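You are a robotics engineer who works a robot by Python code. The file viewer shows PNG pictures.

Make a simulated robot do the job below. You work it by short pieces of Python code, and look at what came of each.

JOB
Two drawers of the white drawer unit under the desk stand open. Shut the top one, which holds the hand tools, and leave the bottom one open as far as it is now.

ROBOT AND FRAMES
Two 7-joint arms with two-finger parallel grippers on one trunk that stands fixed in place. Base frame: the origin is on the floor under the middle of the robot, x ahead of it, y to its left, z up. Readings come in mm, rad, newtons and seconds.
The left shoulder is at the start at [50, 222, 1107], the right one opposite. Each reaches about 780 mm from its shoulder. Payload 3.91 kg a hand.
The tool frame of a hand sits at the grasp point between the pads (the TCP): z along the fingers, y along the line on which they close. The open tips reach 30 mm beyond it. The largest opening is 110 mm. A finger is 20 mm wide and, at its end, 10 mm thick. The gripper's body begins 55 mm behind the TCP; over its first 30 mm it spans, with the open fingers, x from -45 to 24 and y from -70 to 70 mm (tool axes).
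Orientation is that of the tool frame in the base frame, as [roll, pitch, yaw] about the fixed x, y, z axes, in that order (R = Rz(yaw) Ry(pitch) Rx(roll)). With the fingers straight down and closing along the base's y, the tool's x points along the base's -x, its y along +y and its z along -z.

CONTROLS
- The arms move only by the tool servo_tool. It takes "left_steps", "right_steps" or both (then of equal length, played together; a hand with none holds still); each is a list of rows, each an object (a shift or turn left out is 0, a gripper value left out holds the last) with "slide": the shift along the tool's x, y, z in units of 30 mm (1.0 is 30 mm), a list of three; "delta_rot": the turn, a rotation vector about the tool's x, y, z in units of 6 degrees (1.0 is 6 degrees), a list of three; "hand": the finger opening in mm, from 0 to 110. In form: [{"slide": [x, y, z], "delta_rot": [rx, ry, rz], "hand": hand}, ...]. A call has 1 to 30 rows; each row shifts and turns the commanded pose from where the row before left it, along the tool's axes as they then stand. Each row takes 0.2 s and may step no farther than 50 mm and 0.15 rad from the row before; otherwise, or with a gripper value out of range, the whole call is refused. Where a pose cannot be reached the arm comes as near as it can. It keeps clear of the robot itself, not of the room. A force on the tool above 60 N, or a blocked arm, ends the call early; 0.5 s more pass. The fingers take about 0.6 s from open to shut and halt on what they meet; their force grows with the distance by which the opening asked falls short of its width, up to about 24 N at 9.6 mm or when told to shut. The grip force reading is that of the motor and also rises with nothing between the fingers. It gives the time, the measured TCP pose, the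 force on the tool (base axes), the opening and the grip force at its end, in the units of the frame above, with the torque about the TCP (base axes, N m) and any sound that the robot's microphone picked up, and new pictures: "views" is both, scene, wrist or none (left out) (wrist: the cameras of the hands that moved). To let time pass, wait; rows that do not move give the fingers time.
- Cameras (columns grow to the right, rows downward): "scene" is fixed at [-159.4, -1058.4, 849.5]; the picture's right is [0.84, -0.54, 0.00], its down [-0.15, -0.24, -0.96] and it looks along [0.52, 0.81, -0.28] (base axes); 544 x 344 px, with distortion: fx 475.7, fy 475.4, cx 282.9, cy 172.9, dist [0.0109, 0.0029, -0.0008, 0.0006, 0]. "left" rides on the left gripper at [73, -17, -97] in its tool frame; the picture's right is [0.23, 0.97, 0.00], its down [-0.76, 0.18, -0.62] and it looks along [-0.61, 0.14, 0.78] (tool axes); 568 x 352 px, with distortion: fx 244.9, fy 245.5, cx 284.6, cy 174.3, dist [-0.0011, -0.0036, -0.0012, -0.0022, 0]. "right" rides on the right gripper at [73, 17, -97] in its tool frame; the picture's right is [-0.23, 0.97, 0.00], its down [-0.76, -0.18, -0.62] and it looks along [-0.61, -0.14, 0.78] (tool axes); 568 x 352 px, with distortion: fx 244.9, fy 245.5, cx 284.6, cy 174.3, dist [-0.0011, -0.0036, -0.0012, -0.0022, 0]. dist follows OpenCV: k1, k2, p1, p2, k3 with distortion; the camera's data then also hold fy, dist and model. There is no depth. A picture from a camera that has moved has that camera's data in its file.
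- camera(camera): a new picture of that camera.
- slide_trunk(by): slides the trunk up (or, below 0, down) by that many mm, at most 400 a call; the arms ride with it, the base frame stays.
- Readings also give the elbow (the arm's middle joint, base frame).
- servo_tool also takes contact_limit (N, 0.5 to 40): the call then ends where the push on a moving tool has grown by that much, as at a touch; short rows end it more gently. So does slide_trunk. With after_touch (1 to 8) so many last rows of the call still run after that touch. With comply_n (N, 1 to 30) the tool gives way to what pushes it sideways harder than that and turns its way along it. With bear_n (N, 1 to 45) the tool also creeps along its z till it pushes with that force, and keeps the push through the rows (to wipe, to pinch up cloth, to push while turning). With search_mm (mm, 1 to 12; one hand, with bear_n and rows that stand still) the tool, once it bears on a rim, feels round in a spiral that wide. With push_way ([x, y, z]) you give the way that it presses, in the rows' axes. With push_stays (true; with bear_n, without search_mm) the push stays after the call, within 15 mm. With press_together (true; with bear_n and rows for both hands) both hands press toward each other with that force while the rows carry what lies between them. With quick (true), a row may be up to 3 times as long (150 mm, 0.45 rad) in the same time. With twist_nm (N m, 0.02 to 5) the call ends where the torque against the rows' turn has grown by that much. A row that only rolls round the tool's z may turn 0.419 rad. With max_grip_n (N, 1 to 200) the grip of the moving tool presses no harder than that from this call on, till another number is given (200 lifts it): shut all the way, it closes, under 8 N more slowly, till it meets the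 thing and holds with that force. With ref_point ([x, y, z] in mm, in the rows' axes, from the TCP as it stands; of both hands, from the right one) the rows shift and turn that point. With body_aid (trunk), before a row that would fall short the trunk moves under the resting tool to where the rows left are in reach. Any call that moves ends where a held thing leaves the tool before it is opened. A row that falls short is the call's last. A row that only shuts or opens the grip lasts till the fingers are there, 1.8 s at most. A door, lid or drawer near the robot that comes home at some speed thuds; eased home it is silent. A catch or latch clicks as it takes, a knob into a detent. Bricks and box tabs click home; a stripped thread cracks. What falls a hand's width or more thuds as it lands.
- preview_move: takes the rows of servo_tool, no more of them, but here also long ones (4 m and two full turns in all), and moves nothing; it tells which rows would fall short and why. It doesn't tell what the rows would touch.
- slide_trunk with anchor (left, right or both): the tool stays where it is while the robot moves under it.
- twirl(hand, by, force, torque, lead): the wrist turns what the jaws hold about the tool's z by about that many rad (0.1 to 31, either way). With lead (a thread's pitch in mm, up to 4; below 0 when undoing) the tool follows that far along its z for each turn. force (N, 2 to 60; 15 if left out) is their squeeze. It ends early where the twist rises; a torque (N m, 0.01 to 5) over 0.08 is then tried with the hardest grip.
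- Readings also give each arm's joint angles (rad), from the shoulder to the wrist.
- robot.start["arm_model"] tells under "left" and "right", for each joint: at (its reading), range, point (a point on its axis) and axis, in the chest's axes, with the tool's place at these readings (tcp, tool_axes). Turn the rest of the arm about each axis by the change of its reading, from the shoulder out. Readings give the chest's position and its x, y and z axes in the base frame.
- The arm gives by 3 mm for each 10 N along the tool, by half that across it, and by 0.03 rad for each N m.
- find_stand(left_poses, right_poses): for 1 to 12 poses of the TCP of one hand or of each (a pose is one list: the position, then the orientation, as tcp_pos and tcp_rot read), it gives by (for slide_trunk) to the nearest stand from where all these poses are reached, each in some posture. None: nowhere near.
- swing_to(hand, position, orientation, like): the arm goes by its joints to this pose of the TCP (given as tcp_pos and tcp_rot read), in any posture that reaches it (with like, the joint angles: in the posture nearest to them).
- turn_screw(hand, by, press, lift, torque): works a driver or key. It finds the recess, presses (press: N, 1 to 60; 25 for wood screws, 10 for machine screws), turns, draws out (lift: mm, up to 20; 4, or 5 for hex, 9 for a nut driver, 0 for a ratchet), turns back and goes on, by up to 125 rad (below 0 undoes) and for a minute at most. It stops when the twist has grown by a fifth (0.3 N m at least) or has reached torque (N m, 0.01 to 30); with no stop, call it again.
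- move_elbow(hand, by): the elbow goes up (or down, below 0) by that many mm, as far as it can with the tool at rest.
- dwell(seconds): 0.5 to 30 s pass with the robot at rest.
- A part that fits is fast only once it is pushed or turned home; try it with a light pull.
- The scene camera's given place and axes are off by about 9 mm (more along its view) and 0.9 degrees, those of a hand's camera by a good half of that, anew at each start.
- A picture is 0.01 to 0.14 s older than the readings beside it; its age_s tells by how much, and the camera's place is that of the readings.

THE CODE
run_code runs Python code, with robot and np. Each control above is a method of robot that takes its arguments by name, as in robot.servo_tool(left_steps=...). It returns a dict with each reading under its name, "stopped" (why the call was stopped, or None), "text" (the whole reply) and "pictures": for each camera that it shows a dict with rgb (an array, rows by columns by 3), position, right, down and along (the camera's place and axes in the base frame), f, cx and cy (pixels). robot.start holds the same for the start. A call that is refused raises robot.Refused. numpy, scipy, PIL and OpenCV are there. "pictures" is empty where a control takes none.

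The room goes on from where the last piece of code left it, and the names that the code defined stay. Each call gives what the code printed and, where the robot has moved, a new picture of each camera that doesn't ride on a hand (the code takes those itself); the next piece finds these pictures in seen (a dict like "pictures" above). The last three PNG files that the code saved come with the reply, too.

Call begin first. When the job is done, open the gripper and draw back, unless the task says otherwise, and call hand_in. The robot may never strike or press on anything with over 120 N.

Request:
begin()

```text
The code runs in /workdir/runs/start0.
t: 0.0
left_tcp_pos: [398.2, 60.6, 738.1]
left_tcp_rot: [-3.14, 0.0, -3.142]
left_ft_force: [0.3, -0.6, 0.0]
left_ft_torque: [0.0, 0.01, -0.03]
left_width: 110.0
left_gripper_force: 0.0
left_joint angles: [0.314, -0.087, -0.459, 1.665, 0.068, -1.984, 0.489]
left_elbow: [159.9, 186.3, 830.4]
right_tcp_pos: [295.0, -274.6, 754.2]
right_tcp_rot: [3.14, 0.0, -3.14]
right_ft_force: [0.7, -0.2, -0.1]
right_ft_torque: [0.01, 0.01, -0.03]
right_width: 110.1
right_gripper_force: 0.0
right_joint angles: [0.209, 1.108, -0.675, 2.211, 0.951, -1.524, 0.862]
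right_elbow: [95.6, -483.9, 968.0]
trunk travel left (down, up): [-349.0, 133.0]
chest position: [0.4, 0.4, 1106.6]
chest axes: [[1.0, -0.0002, 0.0], [0.0002, 1.0, 0.0], [0.0, 0.0, 1.0]]
at 0 s; pictures: scene
```

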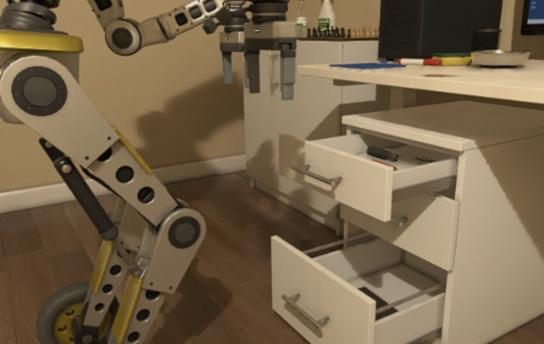

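```python
import numpy as np, cv2
from PIL import Image
print(robot.start.keys())
print(robot.start['arm_model'])
def save(p,name,s=2):
    im=Image.fromarray(np.asarray(p['rgb']).astype(np.uint8)); im=im.resize((im.width*s,im.height*s),Image.LANCZOS); im.save(name)
P={}
for c in ['scene','left','right']:
    r=robot.camera(camera=c)
    p=r['pictures'][c]; P[c]=p
    print(c,{k:v for k,v in p.items() if k!='rgb'})
    save(p,c+'.png',3 if c=='scene' else 2)
```

```text
dict_keys(['stopped', 'text', 't', 'left_tcp_pos', 'left_tcp_rot', 'left_ft_force', 'left_ft_torque', 'left_width', 'left_gripper_force', 'left_joint angles', 'left_elbow', 'right_tcp_pos', 'right_tcp_rot', 'right_ft_force', 'right_ft_torque', 'right_width', 'right_gripper_force', 'right_joint angles', 'right_elbow', 'trunk travel left (down, up)', 'chest position', 'chest axes', 'pictures', 'arm_model'])
{'left': {'at': [0.31433, -0.08779, -0.45867, 1.66452, 0.06772, -1.98392, 0.48956], 'range': [[-1.15192, 2.96706], [-0.40143, 2.56563], [-2.56563, 2.56563], [0.03491, 2.51327], [-2.86234, 2.86234], [-2.00713, 2.00713], [-3.00197, 3.00197]], 'point': [[50.0, 157.8, 0.0], [50.0, 222.2, 0.0], [77.5, 214.4, -84.6], [158.5, 187.3, -275.7], [240.6, 145.1, -256.9], [398.9, 60.7, -178.3], [398.9, 60.7, -233.3]], 'axis': [[0.0, -1.0, 0.0], [0.951, 0.0, 0.3091], [-0.3079, 0.0876, 0.9474], [-0.4453, -0.8932, -0.0621], [-0.8082, 0.4309, -0.4013], [-0.4704, -0.8825, -0.0001], [0.0, -0.0002, 1.0]], 'slides': [False, False, False, False, False, False, False], 'tcp': [398.9, 60.7, -368.3], 'tool_axes': [[-1.0, 0.0002, 0.0], [0.0002, 1.0, 0.0002], [0.0, 0.0002, -1.0]]}, 'right': {'at': [0.21014, 1.10776, -0.67562, 2.21168, 0.95068, -1.52437, 0.86184], 'range': [[-1.15192, 2.96706], [-0.40143, 2.56563], [-2.56563, 2.56563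], [0.03491, 2.51327], [-2.86234, 2.86234], [-2.00713, 2.00713], [-3.00197, 3.00197]], 'point': [[50.0, -157.8, 0.0], [50.0, -222.2, 0.0], [58.3, -302.1, -39.0], [95.3, -482.9, -137.7], [167.2, -424.0, -153.7], [294.4, -275.3, -162.9], [294.4, -275.4, -217.9]], 'axis': [[0.0, -1.0, 0.0], [-0.978, 0.0, -0.2085], [0.0931, -0.8947, -0.4369], [0.4661, -0.3486, 0.8132], [0.6495, 0.7589, -0.047], [0.7598, -0.6502, 0.0005], [0.0, -0.0007, -1.0]], 'slides': [False, False, False, False, False, False, False], 'tcp': [294.4, -275.5, -352.9], 'tool_axes': [[-1.0, -0.0011, 0.0], [-0.0011, 1.0, -0.0007], [0.0, -0.0007, -1.0]]}}
scene {'position': array([ -159.4, -1058.4,   849.5]), 'right': array([ 0.8407, -0.5414,  0.    ]), 'down': array([-0.1531, -0.2377, -0.9592]), 'along': array([ 0.5193,  0.8064, -0.2827]), 'f': 475.7, 'cx': 282.9, 'cy': 172.9, 'fy': 475.4, 'dist': array([ 0.0109,  0.0029, -0.0008,  0.0006,  0.    ]), 'model': 'radial', 'age_s': 0.087}
left {'position': array([325.9,  43.3, 837.2]), 'right': array([-0.2267,  0.9739,  0.0012]), 'down': array([0.7621, 0.1767, 0.6229]), 'along': array([ 0.6064,  0.1422, -0.7823]), 'f': 244.9, 'cx': 284.6, 'cy': 174.3, 'fy': 245.5, 'dist': array([-0.0011, -0.0036, -0.0012, -0.0022,  0.    ]), 'model': 'radial', 'age_s': 0.1}
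right {'position': array([ 222.6, -259.4,  851.7]), 'right': array([ 2.268e-01,  9.739e-01, -1.000e-04]), 'down': array([ 0.7617, -0.1773,  0.6232]), 'along': array([ 0.6068, -0.1413, -0.7821]), 'f': 244.9, 'cx': 284.6, 'cy': 174.3, 'fy': 245.5, 'dist': array([-0.0011, -0.0036, -0.0012, -0.0022,  0.    ]), 'model': 'radial', 'age_s': 0.096}
at 0 s; pictures: scene.png, left.png, right.png
```

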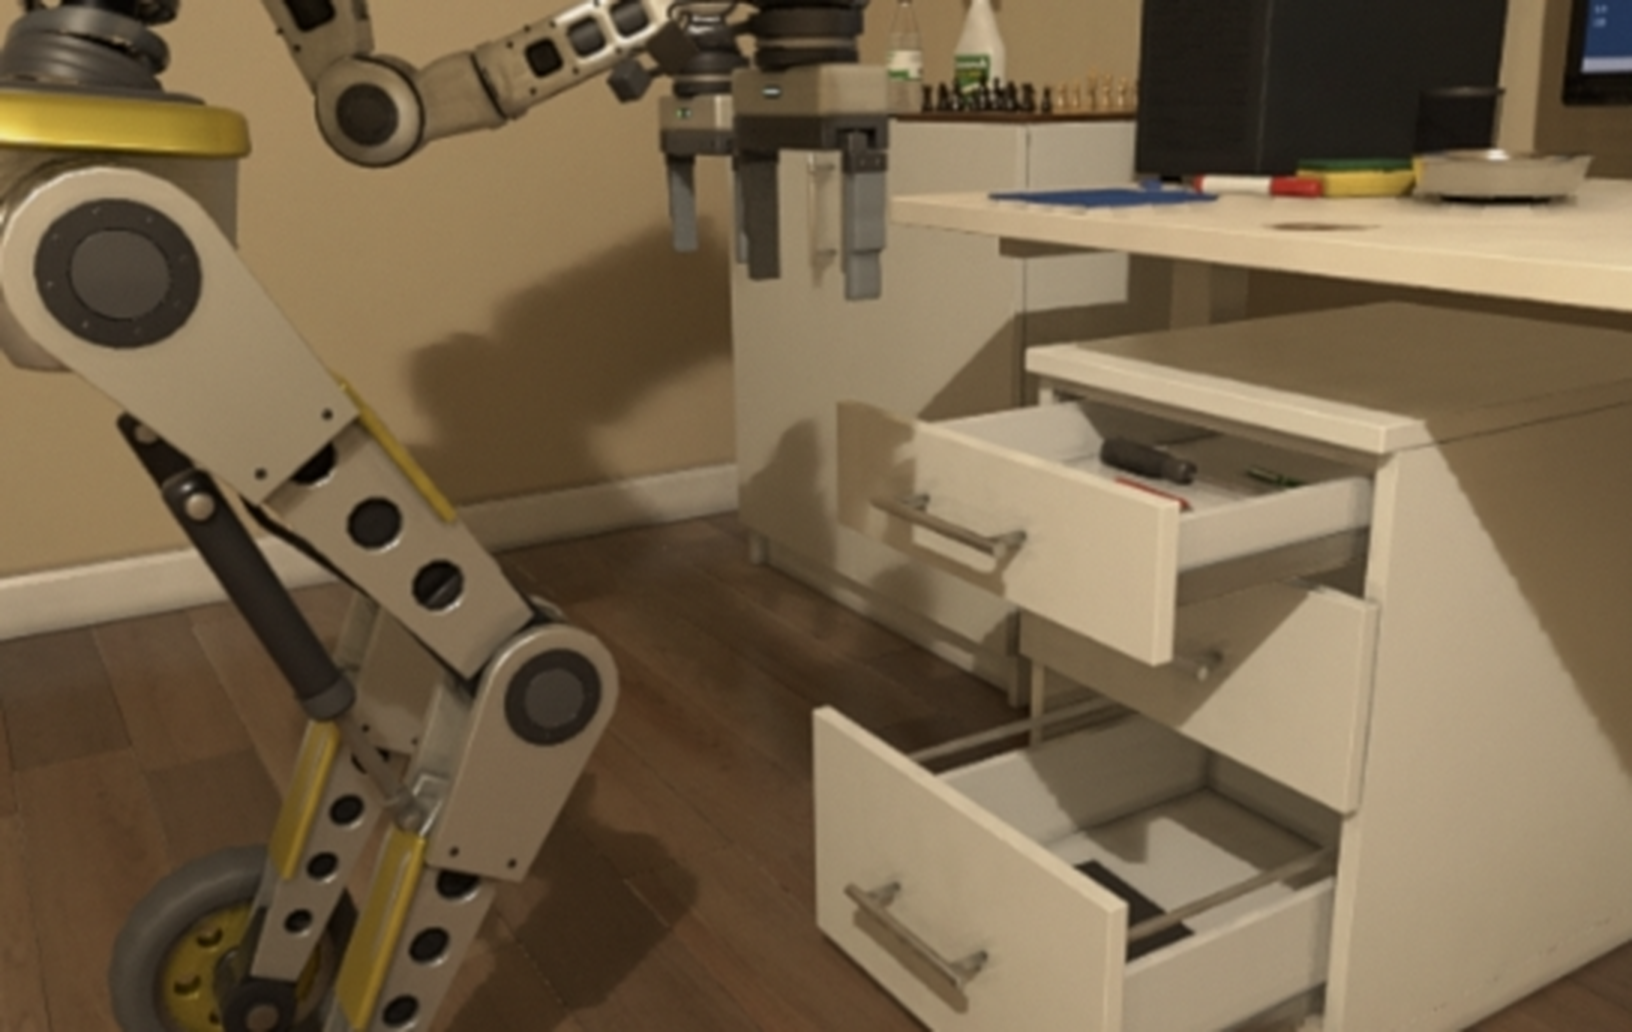

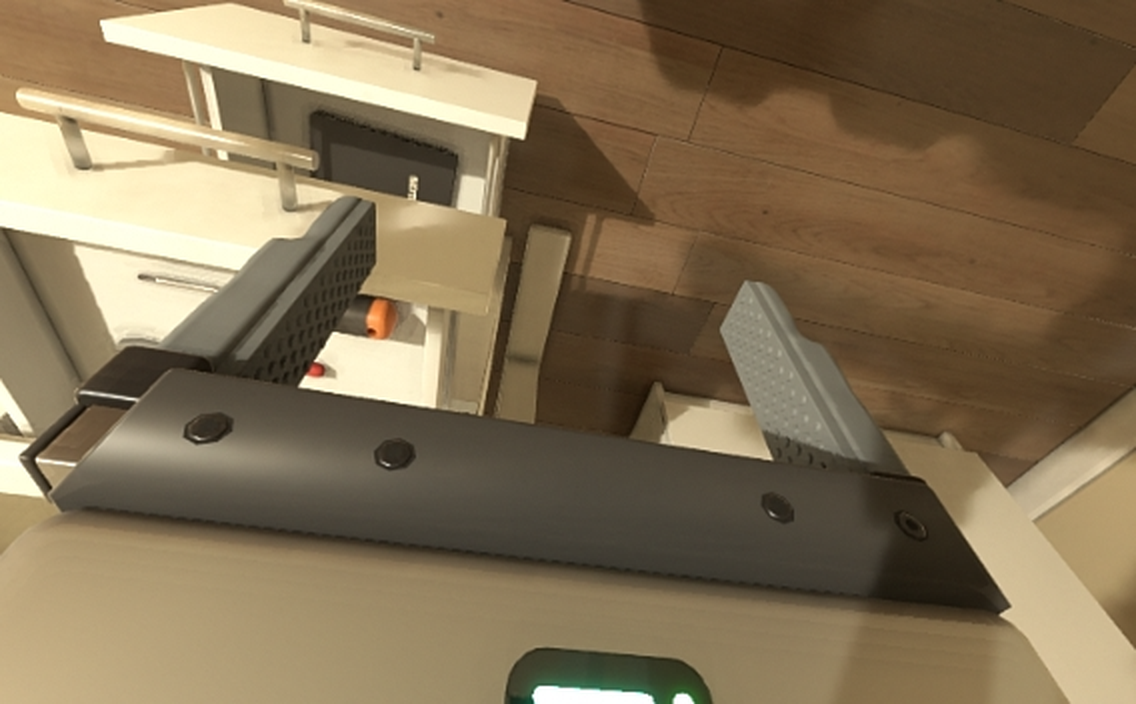

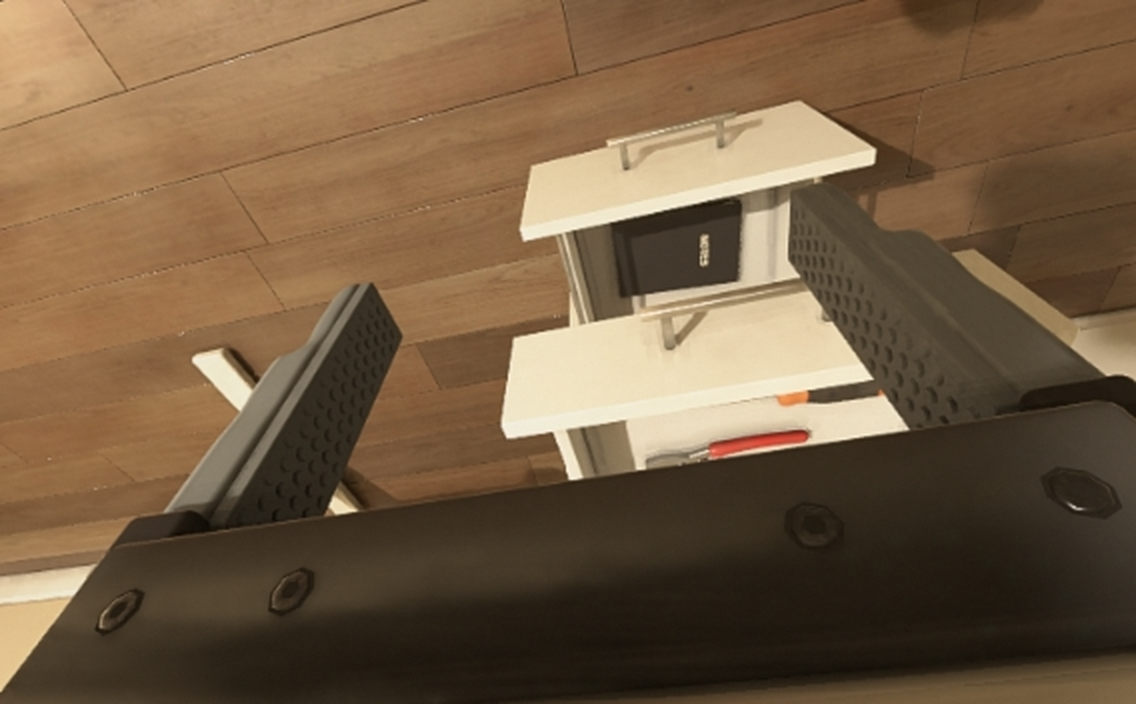

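```python
def ray(p,u,v,s=1):
    u=(u+0.5)/s-0.5; v=(v+0.5)/s-0.5
    K=np.array([[p['f'],0,p['cx']],[0,p['fy'],p['cy']],[0,0,1]])
    x,y=cv2.undistortPoints(np.array([[[u,v]]],float),K,np.array(p['dist']))[0,0]
    d=x*np.array(p['right'])+y*np.array(p['down'])+np.array(p['along'])
    return np.array(p['position'],float),d/np.linalg.norm(d)
def tri(*rays):
    A=np.zeros((3,3));b=np.zeros(3)
    for o,d in rays:
        M=np.eye(3)-np.outer(d,d);A+=M;b+=M@o
    X=np.linalg.solve(A,b)
    return X.round(1),[round(float(np.linalg.norm(np.cross(X-o,d))),1) for o,d in rays]
def proj(p,X,s=1):
    d=np.array(X,float)-p['position']
    c=np.array([d@p['right'],d@p['down'],d@p['along']])
    K=np.array([[p['f'],0,p['cx']],[0,p['fy'],p['cy']],[0,0,1]])
    uv=cv2.projectPoints(c[None],np.zeros(3),np.zeros(3),K,np.array(p['dist']))[0][0,0]
    return (uv+0.5)*s-0.5
S=lambda u,v:ray(P['scene'],u,v,3)
L=lambda u,v:ray(P['left'],u,v,2)
R=lambda u,v:ray(P['right'],u,v,2)
print('top front -y top',tri(S(1162,505),R(502,428)))
print('top front -y bot',tri(S(1152,665),R(513,338)))
print('top front +y top',tri(S(838,402),L(489,300)))
print('top front +y bot',tri(S(838,522),L(504,218)))
print('top handle -y',tri(S(1000,549),R(641,316),L(20,97)))
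print('top handle +y',tri(S(875,502),L(316,161)))
print('bot front -y top',tri(S(1112,908),R(521,232),L(103,22)))
print('bot front +y top',tri(S(815,711),R(876,150),L(528,123)))
print('bot front +y bot',tri(S(818,925),R(800,101),L(537,81)))
print('bot handle -y',tri(S(962,982),R(608,143),L(286,3)))
print('bot handle +y',tri(S(850,890),R(735,115),L(433,38)))
```

```text
top front -y top (array([ 515.9, -387.8,  578.3]), [10.0, 10.0])
top front -y bot (array([ 511.6, -388.3,  462.8]), [12.2, 12.2])
top front +y top (array([514.6,  27.5, 577.7]), [12.7, 12.7])
top front +y bot (array([509.6,  23.9, 466.3]), [13.9, 13.9])
top handle -y (array([ 469.2, -260.7,  520.2]), [17.3, 10.3, 7.8])
top handle +y (array([472.6, -96.8, 519.5]), [12.1, 12.1])
bot front -y top (array([ 481. , -385.1,  277.2]), [18.6, 9.8, 8.8])
bot front +y top (array([476.2,  30.3, 283.8]), [22.0, 14.7, 7.7])
bot front +y bot (array([476.2,  29.1,  51.6]), [22.6, 16.8, 6.2])
bot handle -y (array([ 439.9, -259.9,  161.6]), [19.6, 16.4, 3.3])
bot handle +y (array([438.4, -94.4, 165.6]), [19.7, 14.9, 5.4])
at 0 s; pictures: none, as the robot has not moved
```

```python
def hit(r,ax,val):
    o,d=r; return (o+d*(val-o[ax])/d[ax]).round(1)
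for n,uv,y in [('top front',(1162,505),-388),('mid front top',(1365,603),-388),('mid front bot',(1345,810),-388),('unit top -y',(1385,432),-390),('unit top +y',(1028,352),30),('carcass',(1378,470),-390),('bottom',(1112,908),-388),('knee',(552,695),-200),('knee',(552,695),-150),('knee front',(618,690),-200),('knee front',(618,690),-100),('hip',(120,272),-200)]:
    print(n,hit(S(*uv),1,y))
for z in [720,740,760]:
    print('desk',z,hit(S(892,200),2,z),hit(S(1630,270),2,z))
from scipy.spatial.transform import Rotation as Rot
def toolR(pitch_down,flip=False):
    a=np.radians(pitch_down)
    z=np.array([np.cos(a),0,-np.sin(a)]); y=np.array([0,1.,0])
    if flip:y=-y
    return np.column_stack([np.cross(y,z),y,z])
for flip in [False,True]:
  for pd in [0,20,35,50]:
    e=Rot.from_matrix(toolR(pd,flip)).as_euler('xyz')
    poses=[[x,-180,520+30*np.sin(np.radians(pd)),*e] for x in (410,520,650)]
    r=robot.find_stand(right_poses=[[float(a) for a in p] for p in poses])
    print(flip,pd,r['text'][:300])
```

```text
top front [ 524.8 -388.   584.6]
mid front top [ 753.2 -388.   469.4]
mid front bot [ 756.2 -388.   288.2]
unit top -y [ 752.1 -390.   607.4]
unit top +y [752.3  30.  608.2]
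carcass [ 748.7 -390.   578.2]
bottom [ 500.2 -388.   282.1]
knee [ 154.1 -200.   463.2]
knee [ 172.4 -150.   440.6]
knee front [ 201.9 -200.   455.7]
knee front [ 244.  -100.   409.8]
hip [ -70.  -200.   760.2]
desk 720 [943.4 549.9 720. ] [ 962.4 -439.8  720. ]
desk 740 [773.1 301.5 740. ] [ 789.2 -535.3  740. ]
desk 760 [602.7  53.1 760. ] [ 615.9 -630.8  760. ]
False 0 by: None
False 20 by: -300.0
False 35 by: -300.0
False 50 by: -300.0
True 0 by: None
True 20 by: -300.0
True 35 by: -300.0
True 50 by: -300.0
at 0 s; pictures: scene
```

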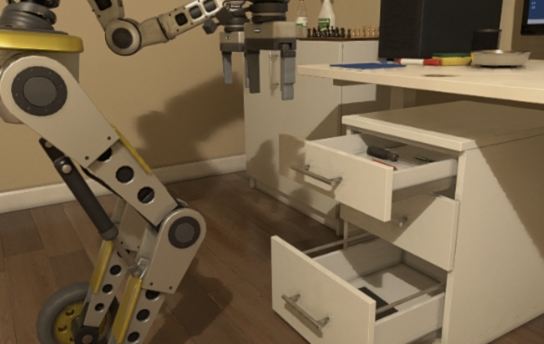

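```python
import warnings; warnings.filterwarnings('ignore')
last=dict(robot.start)
def pose(h):
    return np.array(last[h+'_tcp_pos'],float),Rot.from_euler('xyz',last[h+'_tcp_rot']).as_matrix()
def rows_to(h,pos,Rm=None,step=25,rstep=0.09,hand=None,frm=None):
    p0,R0=pose(h) if frm is None else frm
    if Rm is None: Rm=R0
    dp=np.array(pos,float)-p0; rv=Rot.from_matrix(R0.T@Rm).as_rotvec()
    n=int(max(1,np.ceil(np.linalg.norm(dp)/step),np.ceil(np.linalg.norm(rv)/rstep)))
    rows=[];Rc=R0
    for i in range(n):
        row={'slide':(Rc.T@dp/n/30).tolist(),'delta_rot':(rv/n/np.radians(6)).tolist()}
        if hand is not None: row['hand']=hand
        rows.append(row); Rc=Rc@Rot.from_rotvec(rv/n).as_matrix()
    return rows
def upd(r):
    for k,v in r.items():
        if k!='pictures': last[k]=v
    return r
def go(h,pos,Rm=None,step=25,rstep=0.09,hand=None,**kw):
    rows=rows_to(h,pos,Rm,step,rstep,hand)
    r=upd(robot.servo_tool(**{h+'_steps':rows},**kw)); print(r['text']); return r
def cam(c,name=None,s=2):
    p=robot.camera(camera=c)['pictures'][c]; save(p,(name or c)+'.png',s); return p
print(robot.preview_move(right_steps=rows_to('right',[420,-190,790],toolR(68)))['text'])
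r=go('right',[420,-190,790],toolR(68))
R1=cam('right',s=3)
```

```text
every row is in reach
t: 1.9
left_tcp_pos: [398.2, 60.6, 738.1]
left_tcp_rot: [-3.14, 0.0, -3.142]
left_ft_force: [-0.1, 0.8, 0.3]
left_ft_torque: [-0.02, 0.0, -0.02]
left_width: 110.0
left_gripper_force: 0.0
left_joint angles: [0.314, -0.087, -0.459, 1.665, 0.068, -1.984, 0.489]
left_elbow: [159.9, 186.3, 830.4]
right_tcp_pos: [419.3, -190.7, 790.6]
right_tcp_rot: [-3.133, 0.381, -3.14]
right_ft_force: [0.4, 0.1, 0.4]
right_ft_torque: [-0.04, 0.02, -0.01]
right_width: 110.1
right_gripper_force: 0.1
right_joint angles: [0.489, 0.728, -0.791, 2.075, 0.567, -1.59, 0.902]
right_elbow: [171.8, -407.8, 910.7]
right joints allow a turn about the tool's z of: [2.967, -4.363]
trunk travel left (down, up): [-349.0, 133.0]
chest position: [0.4, 0.4, 1106.6]
chest axes: [[1.0, 0.0, 0.0], [0.0, 1.0, 0.0001], [0.0, -0.0001, 1.0]]
at 2 s; pictures: scene, right.png
```

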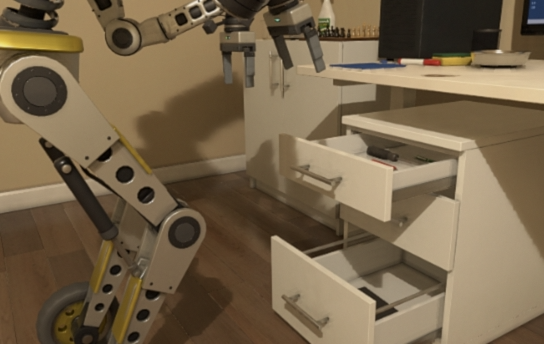

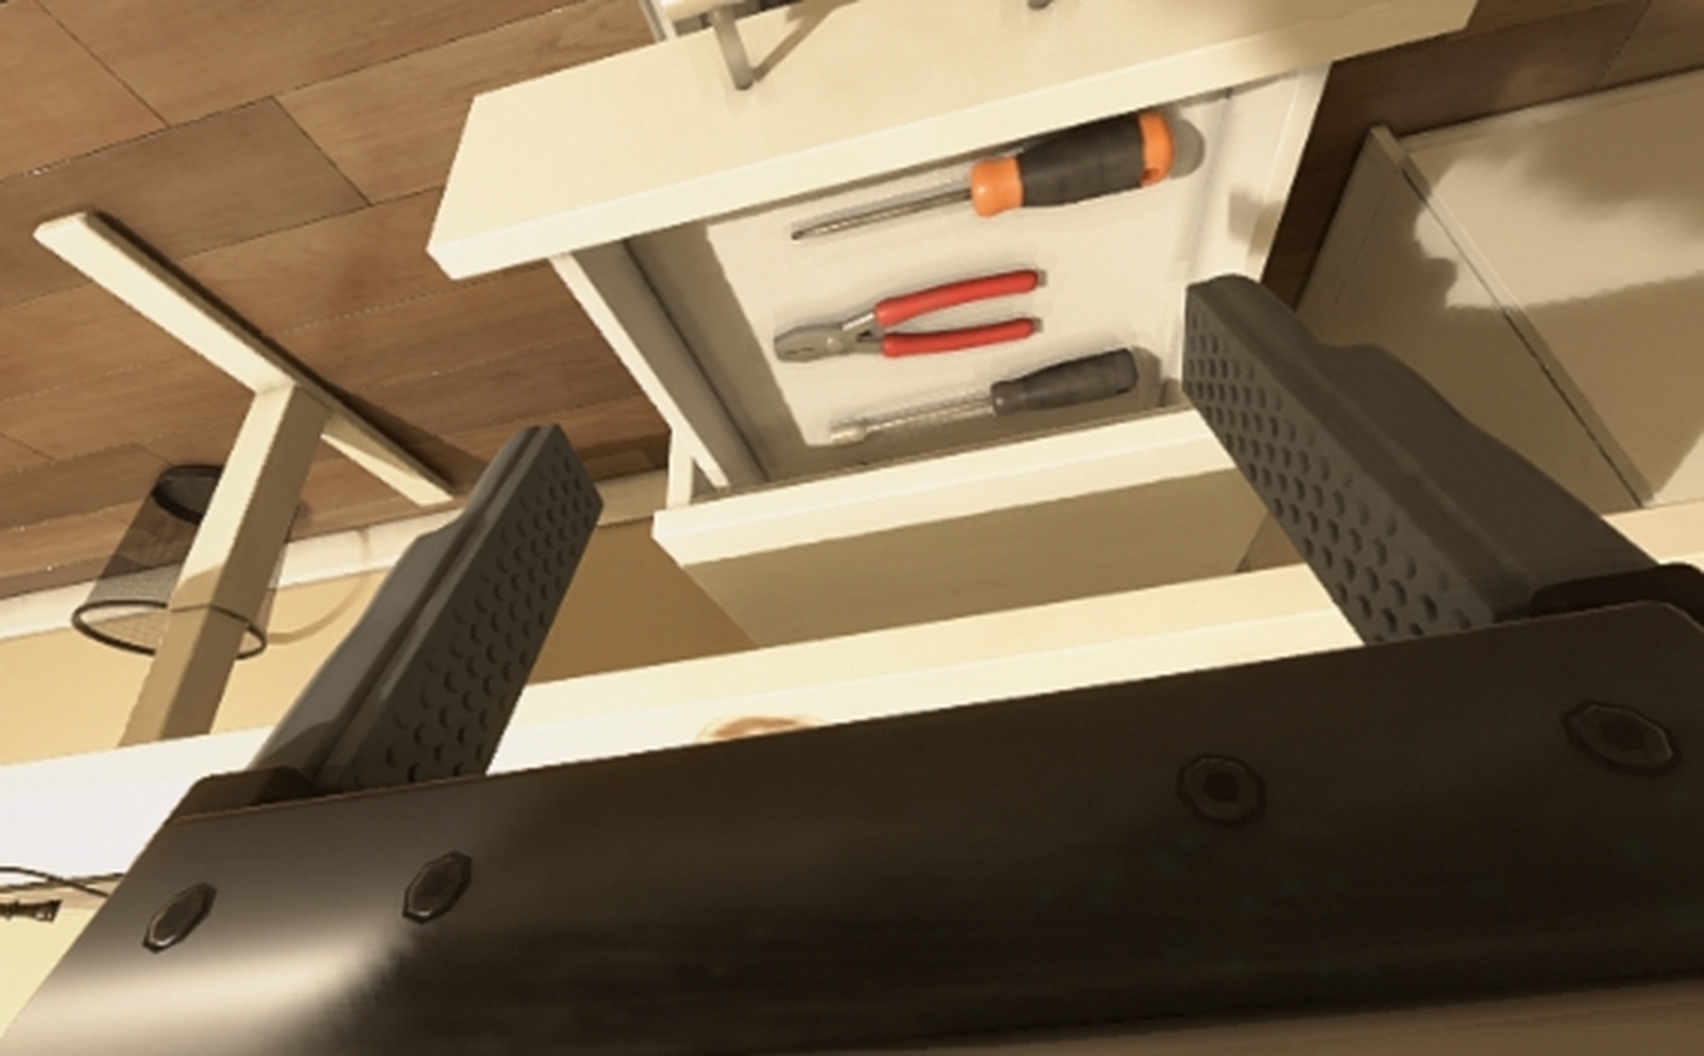

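```python
Q=lambda u,v:ray(R1,u,v,3)
print('top front -y top',tri(Q(427,248),R(502,428)),tri(Q(427,248),R(502,428),S(1162,505)))
print('top front -y bot',tri(Q(475,96),R(513,338)))
print('post',tri(Q(744,84),R(669,346),L(83,166)))
print('unit top -y',tri(Q(654,535),S(1385,432)))
print('unit top -y', hit(Q(654,535),2,603),hit(Q(1200,440),2,603))
print('front line', hit(Q(427,248),2,578),hit(Q(1240,54),2,578))
print('stain',tri(Q(760,728),S(1322,227)))
for z in (750,760): print('desk edge',hit(Q(520,725),2,z),hit(Q(1330,607),2,z))
for pd in [15,25,35,45]:
    e=Rot.from_matrix(toolR(pd)).as_euler('xyz')
    for xs in [(450,),(675,),(725,),(450,600,725)]:
        poses=[[x,-180,552+30*np.sin(np.radians(pd)),*e] for x in xs]
        r=robot.find_stand(right_poses=[[float(a) for a in p] for p in poses])
        print(pd,xs,r['text'][:100])
```

```text
top front -y top (array([ 487.6, -374. ,  589.7]), [2.7, 2.7]) (array([ 507.8, -388.1,  576.8]), [12.2, 5.6, 16.0])
top front -y bot (array([ 491.8, -378.2,  469.2]), [1.5, 1.5])
post (array([ 495.6, -235.5,  519. ]), [2.9, 1.1, 1.9])
unit top -y (array([ 739.6, -392.7,  599.4]), [11.5, 11.5])
unit top -y [ 713.1 -378.7  603. ] [718.2 -25.8 603. ]
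front line [ 492.7 -379.8  578. ] [497.  -44.4 578. ]
stain (array([ 743.5, -317.3,  744.4]), [11.0, 11.0])
desk edge [ 623.  -393.9  750. ] [624.5 -36.6 750. ]
desk edge [ 593.2 -372.6  760. ] [594.5 -50.  760. ]
15 (450,) by: -100.0
15 (675,) by: -300.0
15 (725,) by: -300.0
15 (450, 600, 725) by: -300.0
25 (450,) by: -100.0
25 (675,) by: -300.0
25 (725,) by: -300.0
25 (450, 600, 725) by: -300.0
35 (450,) by: -100.0
35 (675,) by: -300.0
35 (725,) by: -300.0
35 (450, 600, 725) by: -300.0
45 (450,) by: -100.0
45 (675,) by: -300.0
45 (725,) by: -300.0
45 (450, 600, 725) by: -300.0
at 2 s; pictures: scene
```

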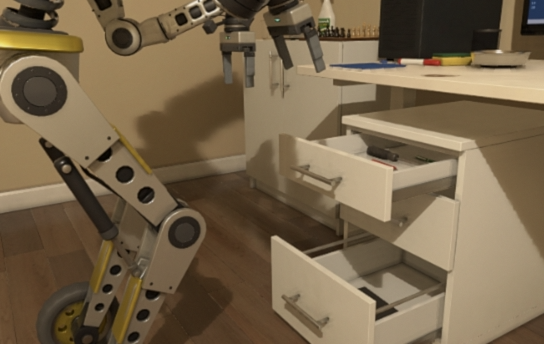

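```python
RL=Rot.from_euler('z',-45,degrees=True).as_matrix()@toolR(62)
rl=rows_to('left',[400,170,870],RL)
print(robot.preview_move(left_steps=rl)['text'])
rr=rows_to('right',[390,-185,860],toolR(40),hand=0)
print(robot.preview_move(right_steps=rr)['text'])
```

```text
every row is in reach
every row is in reach
at 2 s; pictures: scene
```

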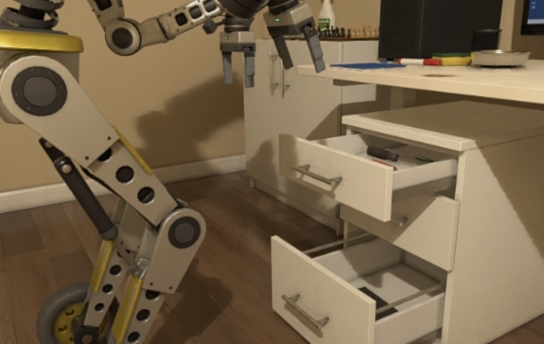

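```python
r=go('left',[400,170,870],RL)
r=go('right',[390,-185,860],toolR(40),hand=0)
r=upd(robot.slide_trunk(by=-110)); print(r['text'])
L2=cam('left'); R2=cam('right'); S2=cam('scene')
```

```text
t: 4.5
left_tcp_pos: [400.5, 168.9, 870.9]
left_tcp_rot: [3.139, 0.489, 2.356]
left_ft_force: [-1.0, -0.5, 0.4]
left_ft_torque: [0.02, 0.03, -0.03]
left_width: 110.0
left_gripper_force: 0.1
left_joint angles: [0.319, 0.541, -0.281, 2.227, 0.834, -1.763, -0.066]
left_elbow: [150.0, 368.6, 868.4]
right_tcp_pos: [418.8, -190.8, 790.4]
right_tcp_rot: [-3.135, 0.381, -3.14]
right_ft_force: [0.4, -0.1, 0.3]
right_ft_torque: [0.03, 0.01, 0.0]
right_width: 110.1
right_gripper_force: 0.1
right_joint angles: [0.487, 0.73, -0.791, 2.077, 0.569, -1.588, 0.902]
right_elbow: [171.8, -407.8, 910.7]
left joints allow a turn about the tool's z of: [3.316, -3.316]
trunk travel left (down, up): [-349.0, 133.0]
chest position: [0.5, 0.3, 1106.5]
chest axes: [[1.0, 0.0, -0.0001], [0.0, 1.0, 0.0001], [0.0001, -0.0001, 1.0]]
t: 6.1
left_tcp_pos: [400.0, 169.7, 869.2]
left_tcp_rot: [3.138, 0.488, 2.358]
left_ft_force: [-0.3, 0.4, 0.4]
left_ft_torque: [0.01, 0.0, -0.03]
left_width: 110.0
left_gripper_force: 0.1
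left_joint angles: [0.319, 0.541, -0.281, 2.227, 0.833, -1.763, -0.066]
left_elbow: [150.0, 368.6, 868.4]
right_tcp_pos: [392.2, -185.1, 858.1]
right_tcp_rot: [3.138, 0.87, 3.137]
right_ft_force: [0.2, -0.1, 0.6]
right_ft_torque: [-0.01, 0.03, 0.02]
right_width: 0.3
right_gripper_force: 19.1
right_joint angles: [0.3, 0.859, -0.815, 2.449, 0.045, -1.461, 1.103]
right_elbow: [121.0, -439.4, 915.7]
right joints allow a turn about the tool's z of: [2.618, -5.236]
trunk travel left (down, up): [-349.0, 133.0]
chest position: [0.5, 0.4, 1106.5]
chest axes: [[1.0, 0.0, -0.0001], [0.0, 1.0, 0.0], [0.0001, 0.0, 1.0]]
t: 8.0
left_tcp_pos: [398.6, 167.5, 760.8]
left_tcp_rot: [3.137, 0.487, 2.358]
left_ft_force: [0.3, 0.3, -0.2]
left_ft_torque: [0.01, 0.05, 0.01]
left_width: 110.0
left_gripper_force: 0.0
left_joint angles: [0.321, 0.545, -0.283, 2.227, 0.836, -1.761, -0.063]
left_elbow: [149.8, 369.6, 756.5]
right_tcp_pos: [391.4, -185.3, 749.3]
right_tcp_rot: [3.137, 0.871, 3.139]
right_ft_force: [0.3, -0.2, 0.5]
right_ft_torque: [0.01, 0.0, 0.02]
right_width: 0.3
right_gripper_force: 18.9
right_joint angles: [0.316, 0.867, -0.827, 2.45, 0.052, -1.463, 1.114]
right_elbow: [126.4, -439.8, 807.8]
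trunk travel left (down, up): [-239.0, 243.0]
chest position: [-0.0, -0.7, 997.3]
chest axes: [[1.0, 0.0, 0.0001], [0.0, 1.0, 0.0], [-0.0001, 0.0, 1.0]]
at 8 s; pictures: scene, left.png, right.png, scene.png
```

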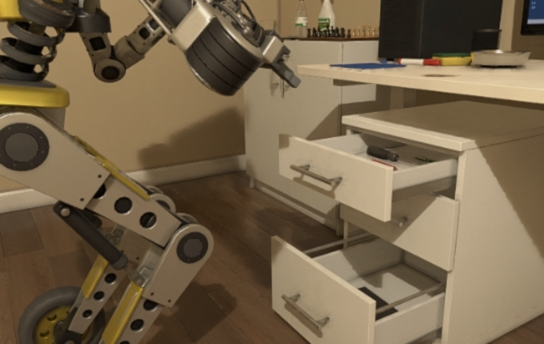

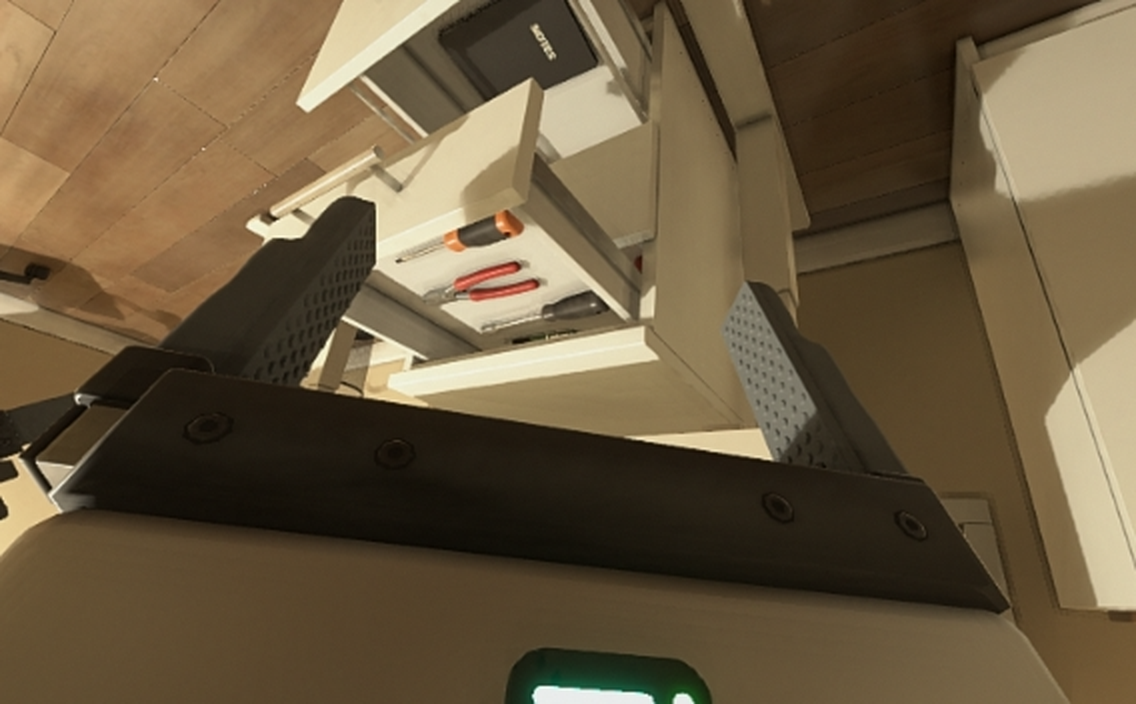

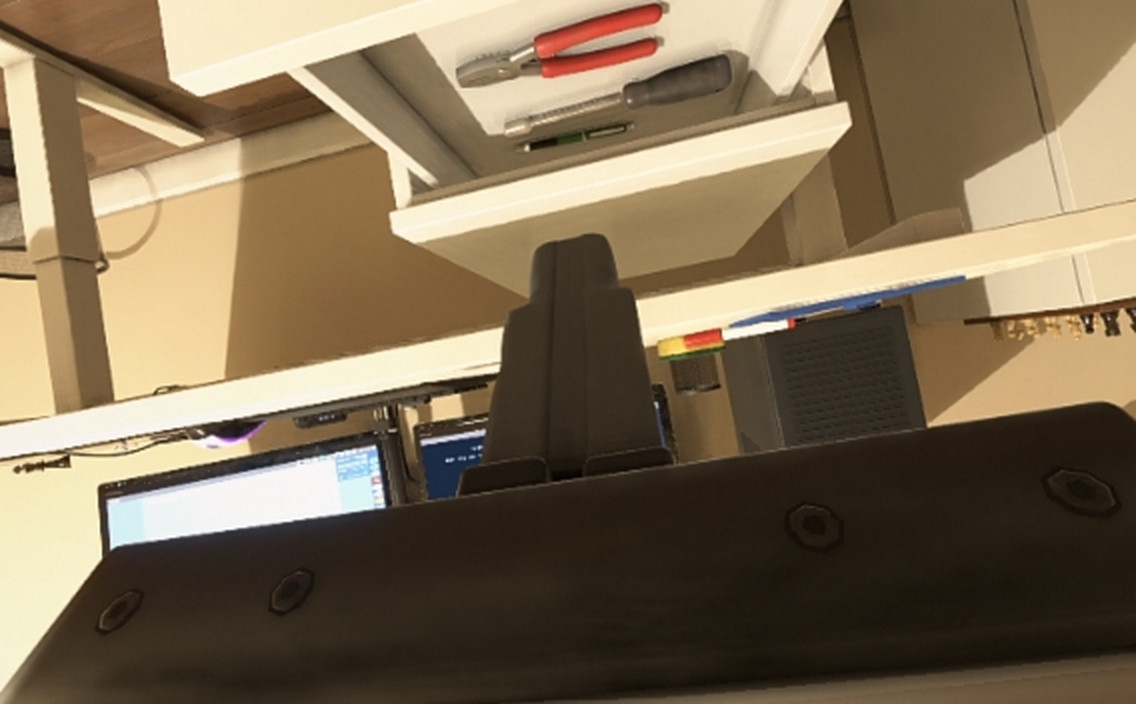

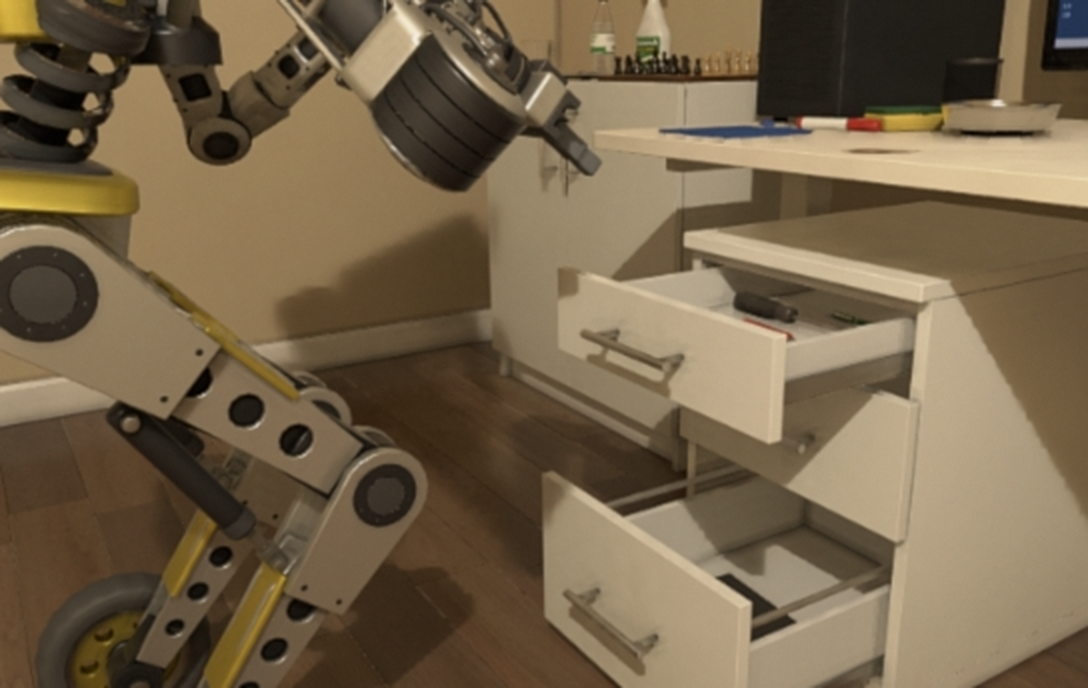

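```python
r=upd(robot.slide_trunk(by=-110)); print(r['text'])
L3=cam('left'); R3=cam('right')
A=lambda u,v:ray(L2,u,v,2); B=lambda u,v:ray(R2,u,v,2)
print('unit top -y',tri(A(389,378),B(391,213),Q(654,515)))
print('unit top +y',tri(A(646,326),B(846,102)))
print('front +y top',tri(A(513,188),L(489,300)))
print('front +y bot',tri(A(531,78),L(504,218)))
print('front -y top',tri(B(171,78),Q(427,248),R(502,428)))
print('handle +y',tri(A(378,153),L(316,161)))
print('handle -y',tri(A(273,212),L(20,97),R(641,316)))
print('bot front -y top',tri(A(297,103),R(521,232),L(103,22)))
Rp=toolR(25)
r1=rows_to('right',[425,-180,568],Rp)
r2=rows_to('right',[720,-180,568],Rp,frm=(np.array([425,-180,568.]),Rp))
print(robot.preview_move(right_steps=r1+r2)['text'])
```

```text
t: 9.9
left_tcp_pos: [400.4, 168.2, 650.6]
left_tcp_rot: [3.137, 0.487, 2.358]
left_ft_force: [0.4, -0.2, 0.0]
left_ft_torque: [-0.02, 0.0, -0.02]
left_width: 110.0
left_gripper_force: 0.0
left_joint angles: [0.319, 0.545, -0.283, 2.227, 0.834, -1.761, -0.063]
left_elbow: [147.7, 371.7, 647.2]
right_tcp_pos: [392.1, -184.6, 639.2]
right_tcp_rot: [3.134, 0.873, 3.135]
right_ft_force: [-0.1, 0.7, 0.0]
right_ft_torque: [-0.02, -0.01, 0.02]
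right_width: 0.3
right_gripper_force: 17.9
right_joint angles: [0.311, 0.867, -0.824, 2.45, 0.049, -1.459, 1.112]
right_elbow: [122.3, -439.0, 698.8]
trunk travel left (down, up): [-129.0, 353.0]
chest position: [0.3, 0.3, 887.9]
chest axes: [[1.0, 0.0, 0.0], [0.0, 1.0, 0.0], [0.0, 0.0, 1.0]]
unit top -y (array([ 721.1, -384.2,  580.2]), [3.6, 4.9, 1.4])
unit top +y (array([710.4,  37. , 579.4]), [2.9, 2.9])
front +y top (array([501.9,  32. , 573.4]), [1.1, 1.1])
front +y bot (array([499.7,  29.3, 458.5]), [0.7, 0.7])
front -y top (array([ 495.3, -381.2,  575.7]), [6.0, 1.1, 6.8])
handle +y (array([461.2, -90.5, 517.9]), [0.1, 0.1])
handle -y (array([ 459.6, -254.6,  520.7]), [0.5, 1.1, 0.6])
bot front -y top (array([ 472.4, -379.9,  277.4]), [1.4, 1.1, 1.4])
every row is in reach
at 10 s; pictures: scene, left.png, right.png
```

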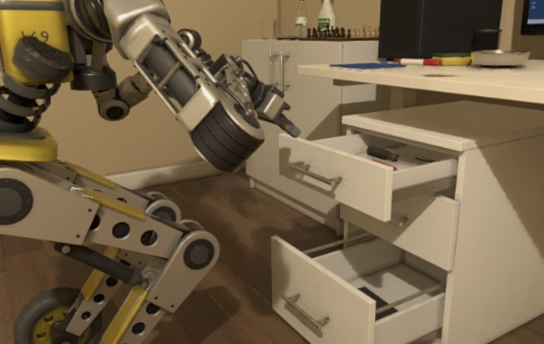

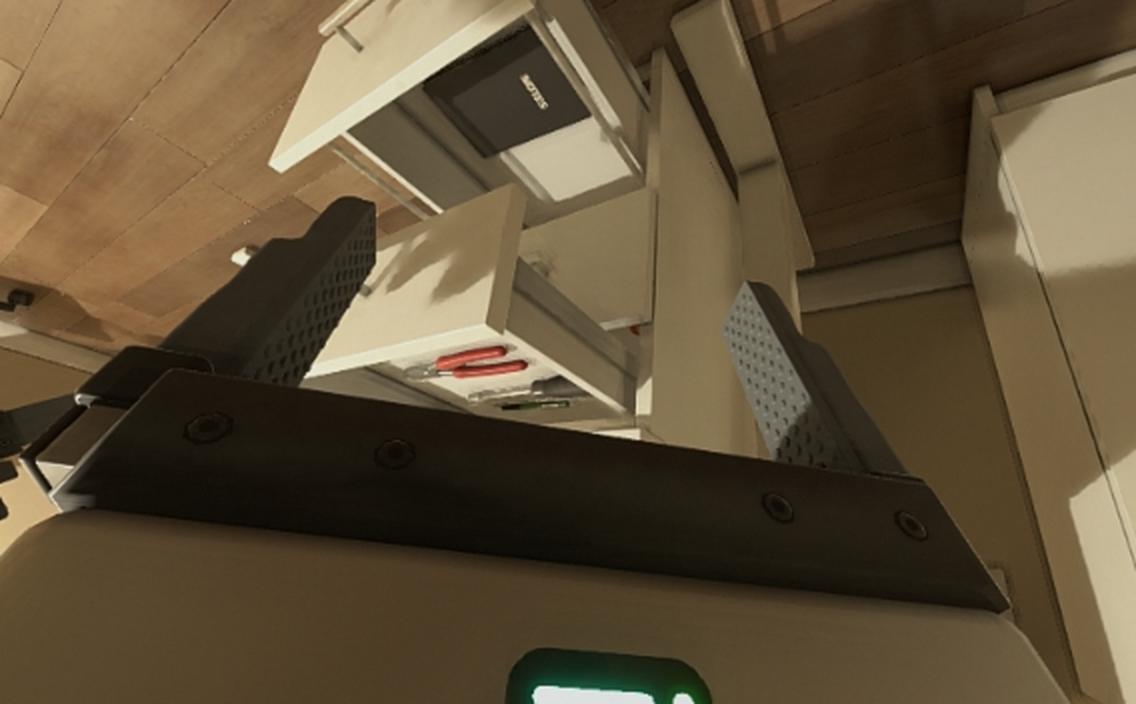

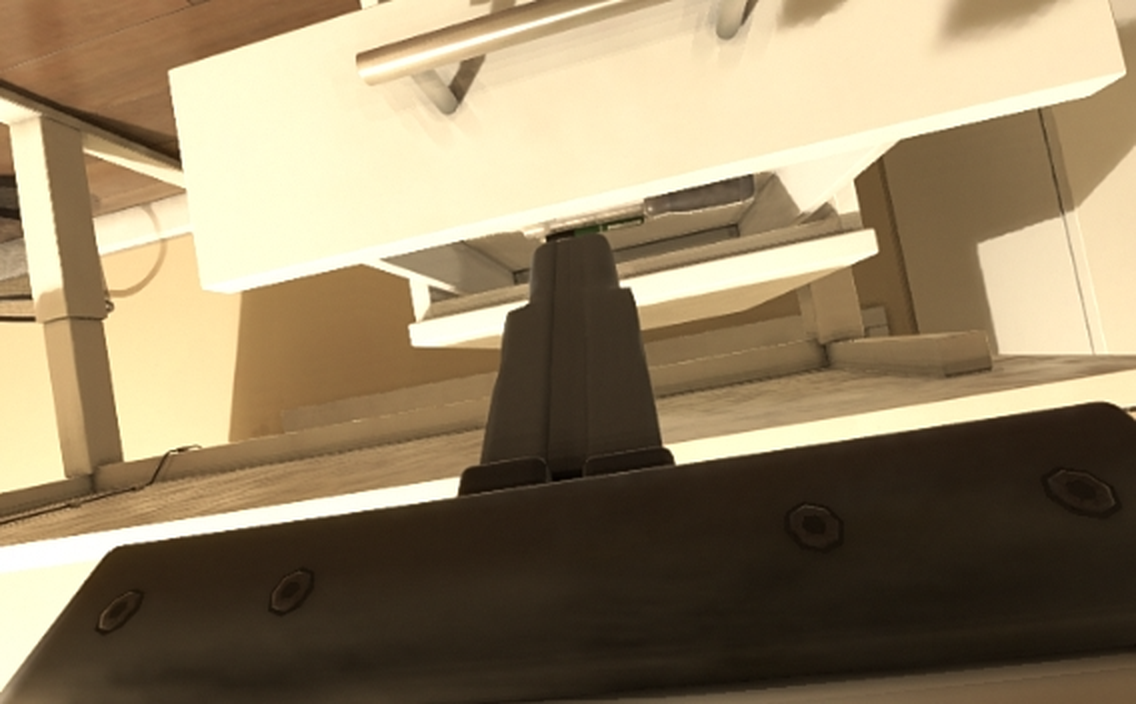

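```python
r=go('right',[410,-174,584],Rp,step=15)
r=go('right',[450,-174,562],Rp,step=8,contact_limit=4)
R4=cam('right'); L4=cam('left')
```

```text
t: 11.1
left_tcp_pos: [399.6, 168.8, 649.5]
left_tcp_rot: [3.138, 0.489, 2.357]
left_ft_force: [-1.0, -0.5, -0.4]
left_ft_torque: [-0.03, -0.01, -0.02]
left_width: 110.0
left_gripper_force: 0.0
left_joint angles: [0.318, 0.545, -0.283, 2.227, 0.833, -1.759, -0.065]
left_elbow: [147.7, 371.7, 647.2]
right_tcp_pos: [409.4, -174.5, 582.0]
right_tcp_rot: [-3.139, 1.14, 3.142]
right_ft_force: [-0.6, 0.3, 0.8]
right_ft_torque: [0.0, 0.01, 0.02]
right_width: 0.3
right_gripper_force: 19.0
right_joint angles: [0.129, 0.787, -0.932, 2.217, -0.525, -1.141, 1.316]
right_elbow: [88.9, -419.7, 670.0]
right joints allow a turn about the tool's z of: [2.618, -5.236]
trunk travel left (down, up): [-129.0, 353.0]
chest position: [0.3, 0.3, 887.9]
chest axes: [[1.0, 0.0, 0.0], [0.0, 1.0, 0.0], [0.0, 0.0, 1.0]]
t: 13.3
left_tcp_pos: [399.6, 168.8, 649.4]
left_tcp_rot: [3.138, 0.489, 2.357]
left_ft_force: [-0.6, -0.5, 0.4]
left_ft_torque: [-0.01, 0.01, -0.01]
left_width: 110.0
left_gripper_force: 0.1
left_joint angles: [0.319, 0.543, -0.283, 2.227, 0.834, -1.761, -0.063]
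left_elbow: [148.2, 373.0, 645.3]
right_tcp_pos: [451.3, -174.0, 563.0]
right_tcp_rot: [3.131, 1.129, 3.138]
right_ft_force: [-0.2, 0.2, -0.2]
right_ft_torque: [-0.04, -0.05, -0.02]
right_width: 0.3
right_gripper_force: 18.9
right_joint angles: [0.227, 0.738, -0.937, 2.058, -0.459, -1.051, 1.316]
right_elbow: [112.8, -412.3, 667.5]
right joints allow a turn about the tool's z of: [2.269, -5.411]
trunk travel left (down, up): [-129.0, 353.0]
chest position: [-0.1, 0.5, 886.6]
chest axes: [[1.0, 0.0, 0.0], [0.0, 1.0, 0.0], [0.0, 0.0, 1.0]]
at 13 s; pictures: scene, right.png, left.png
```

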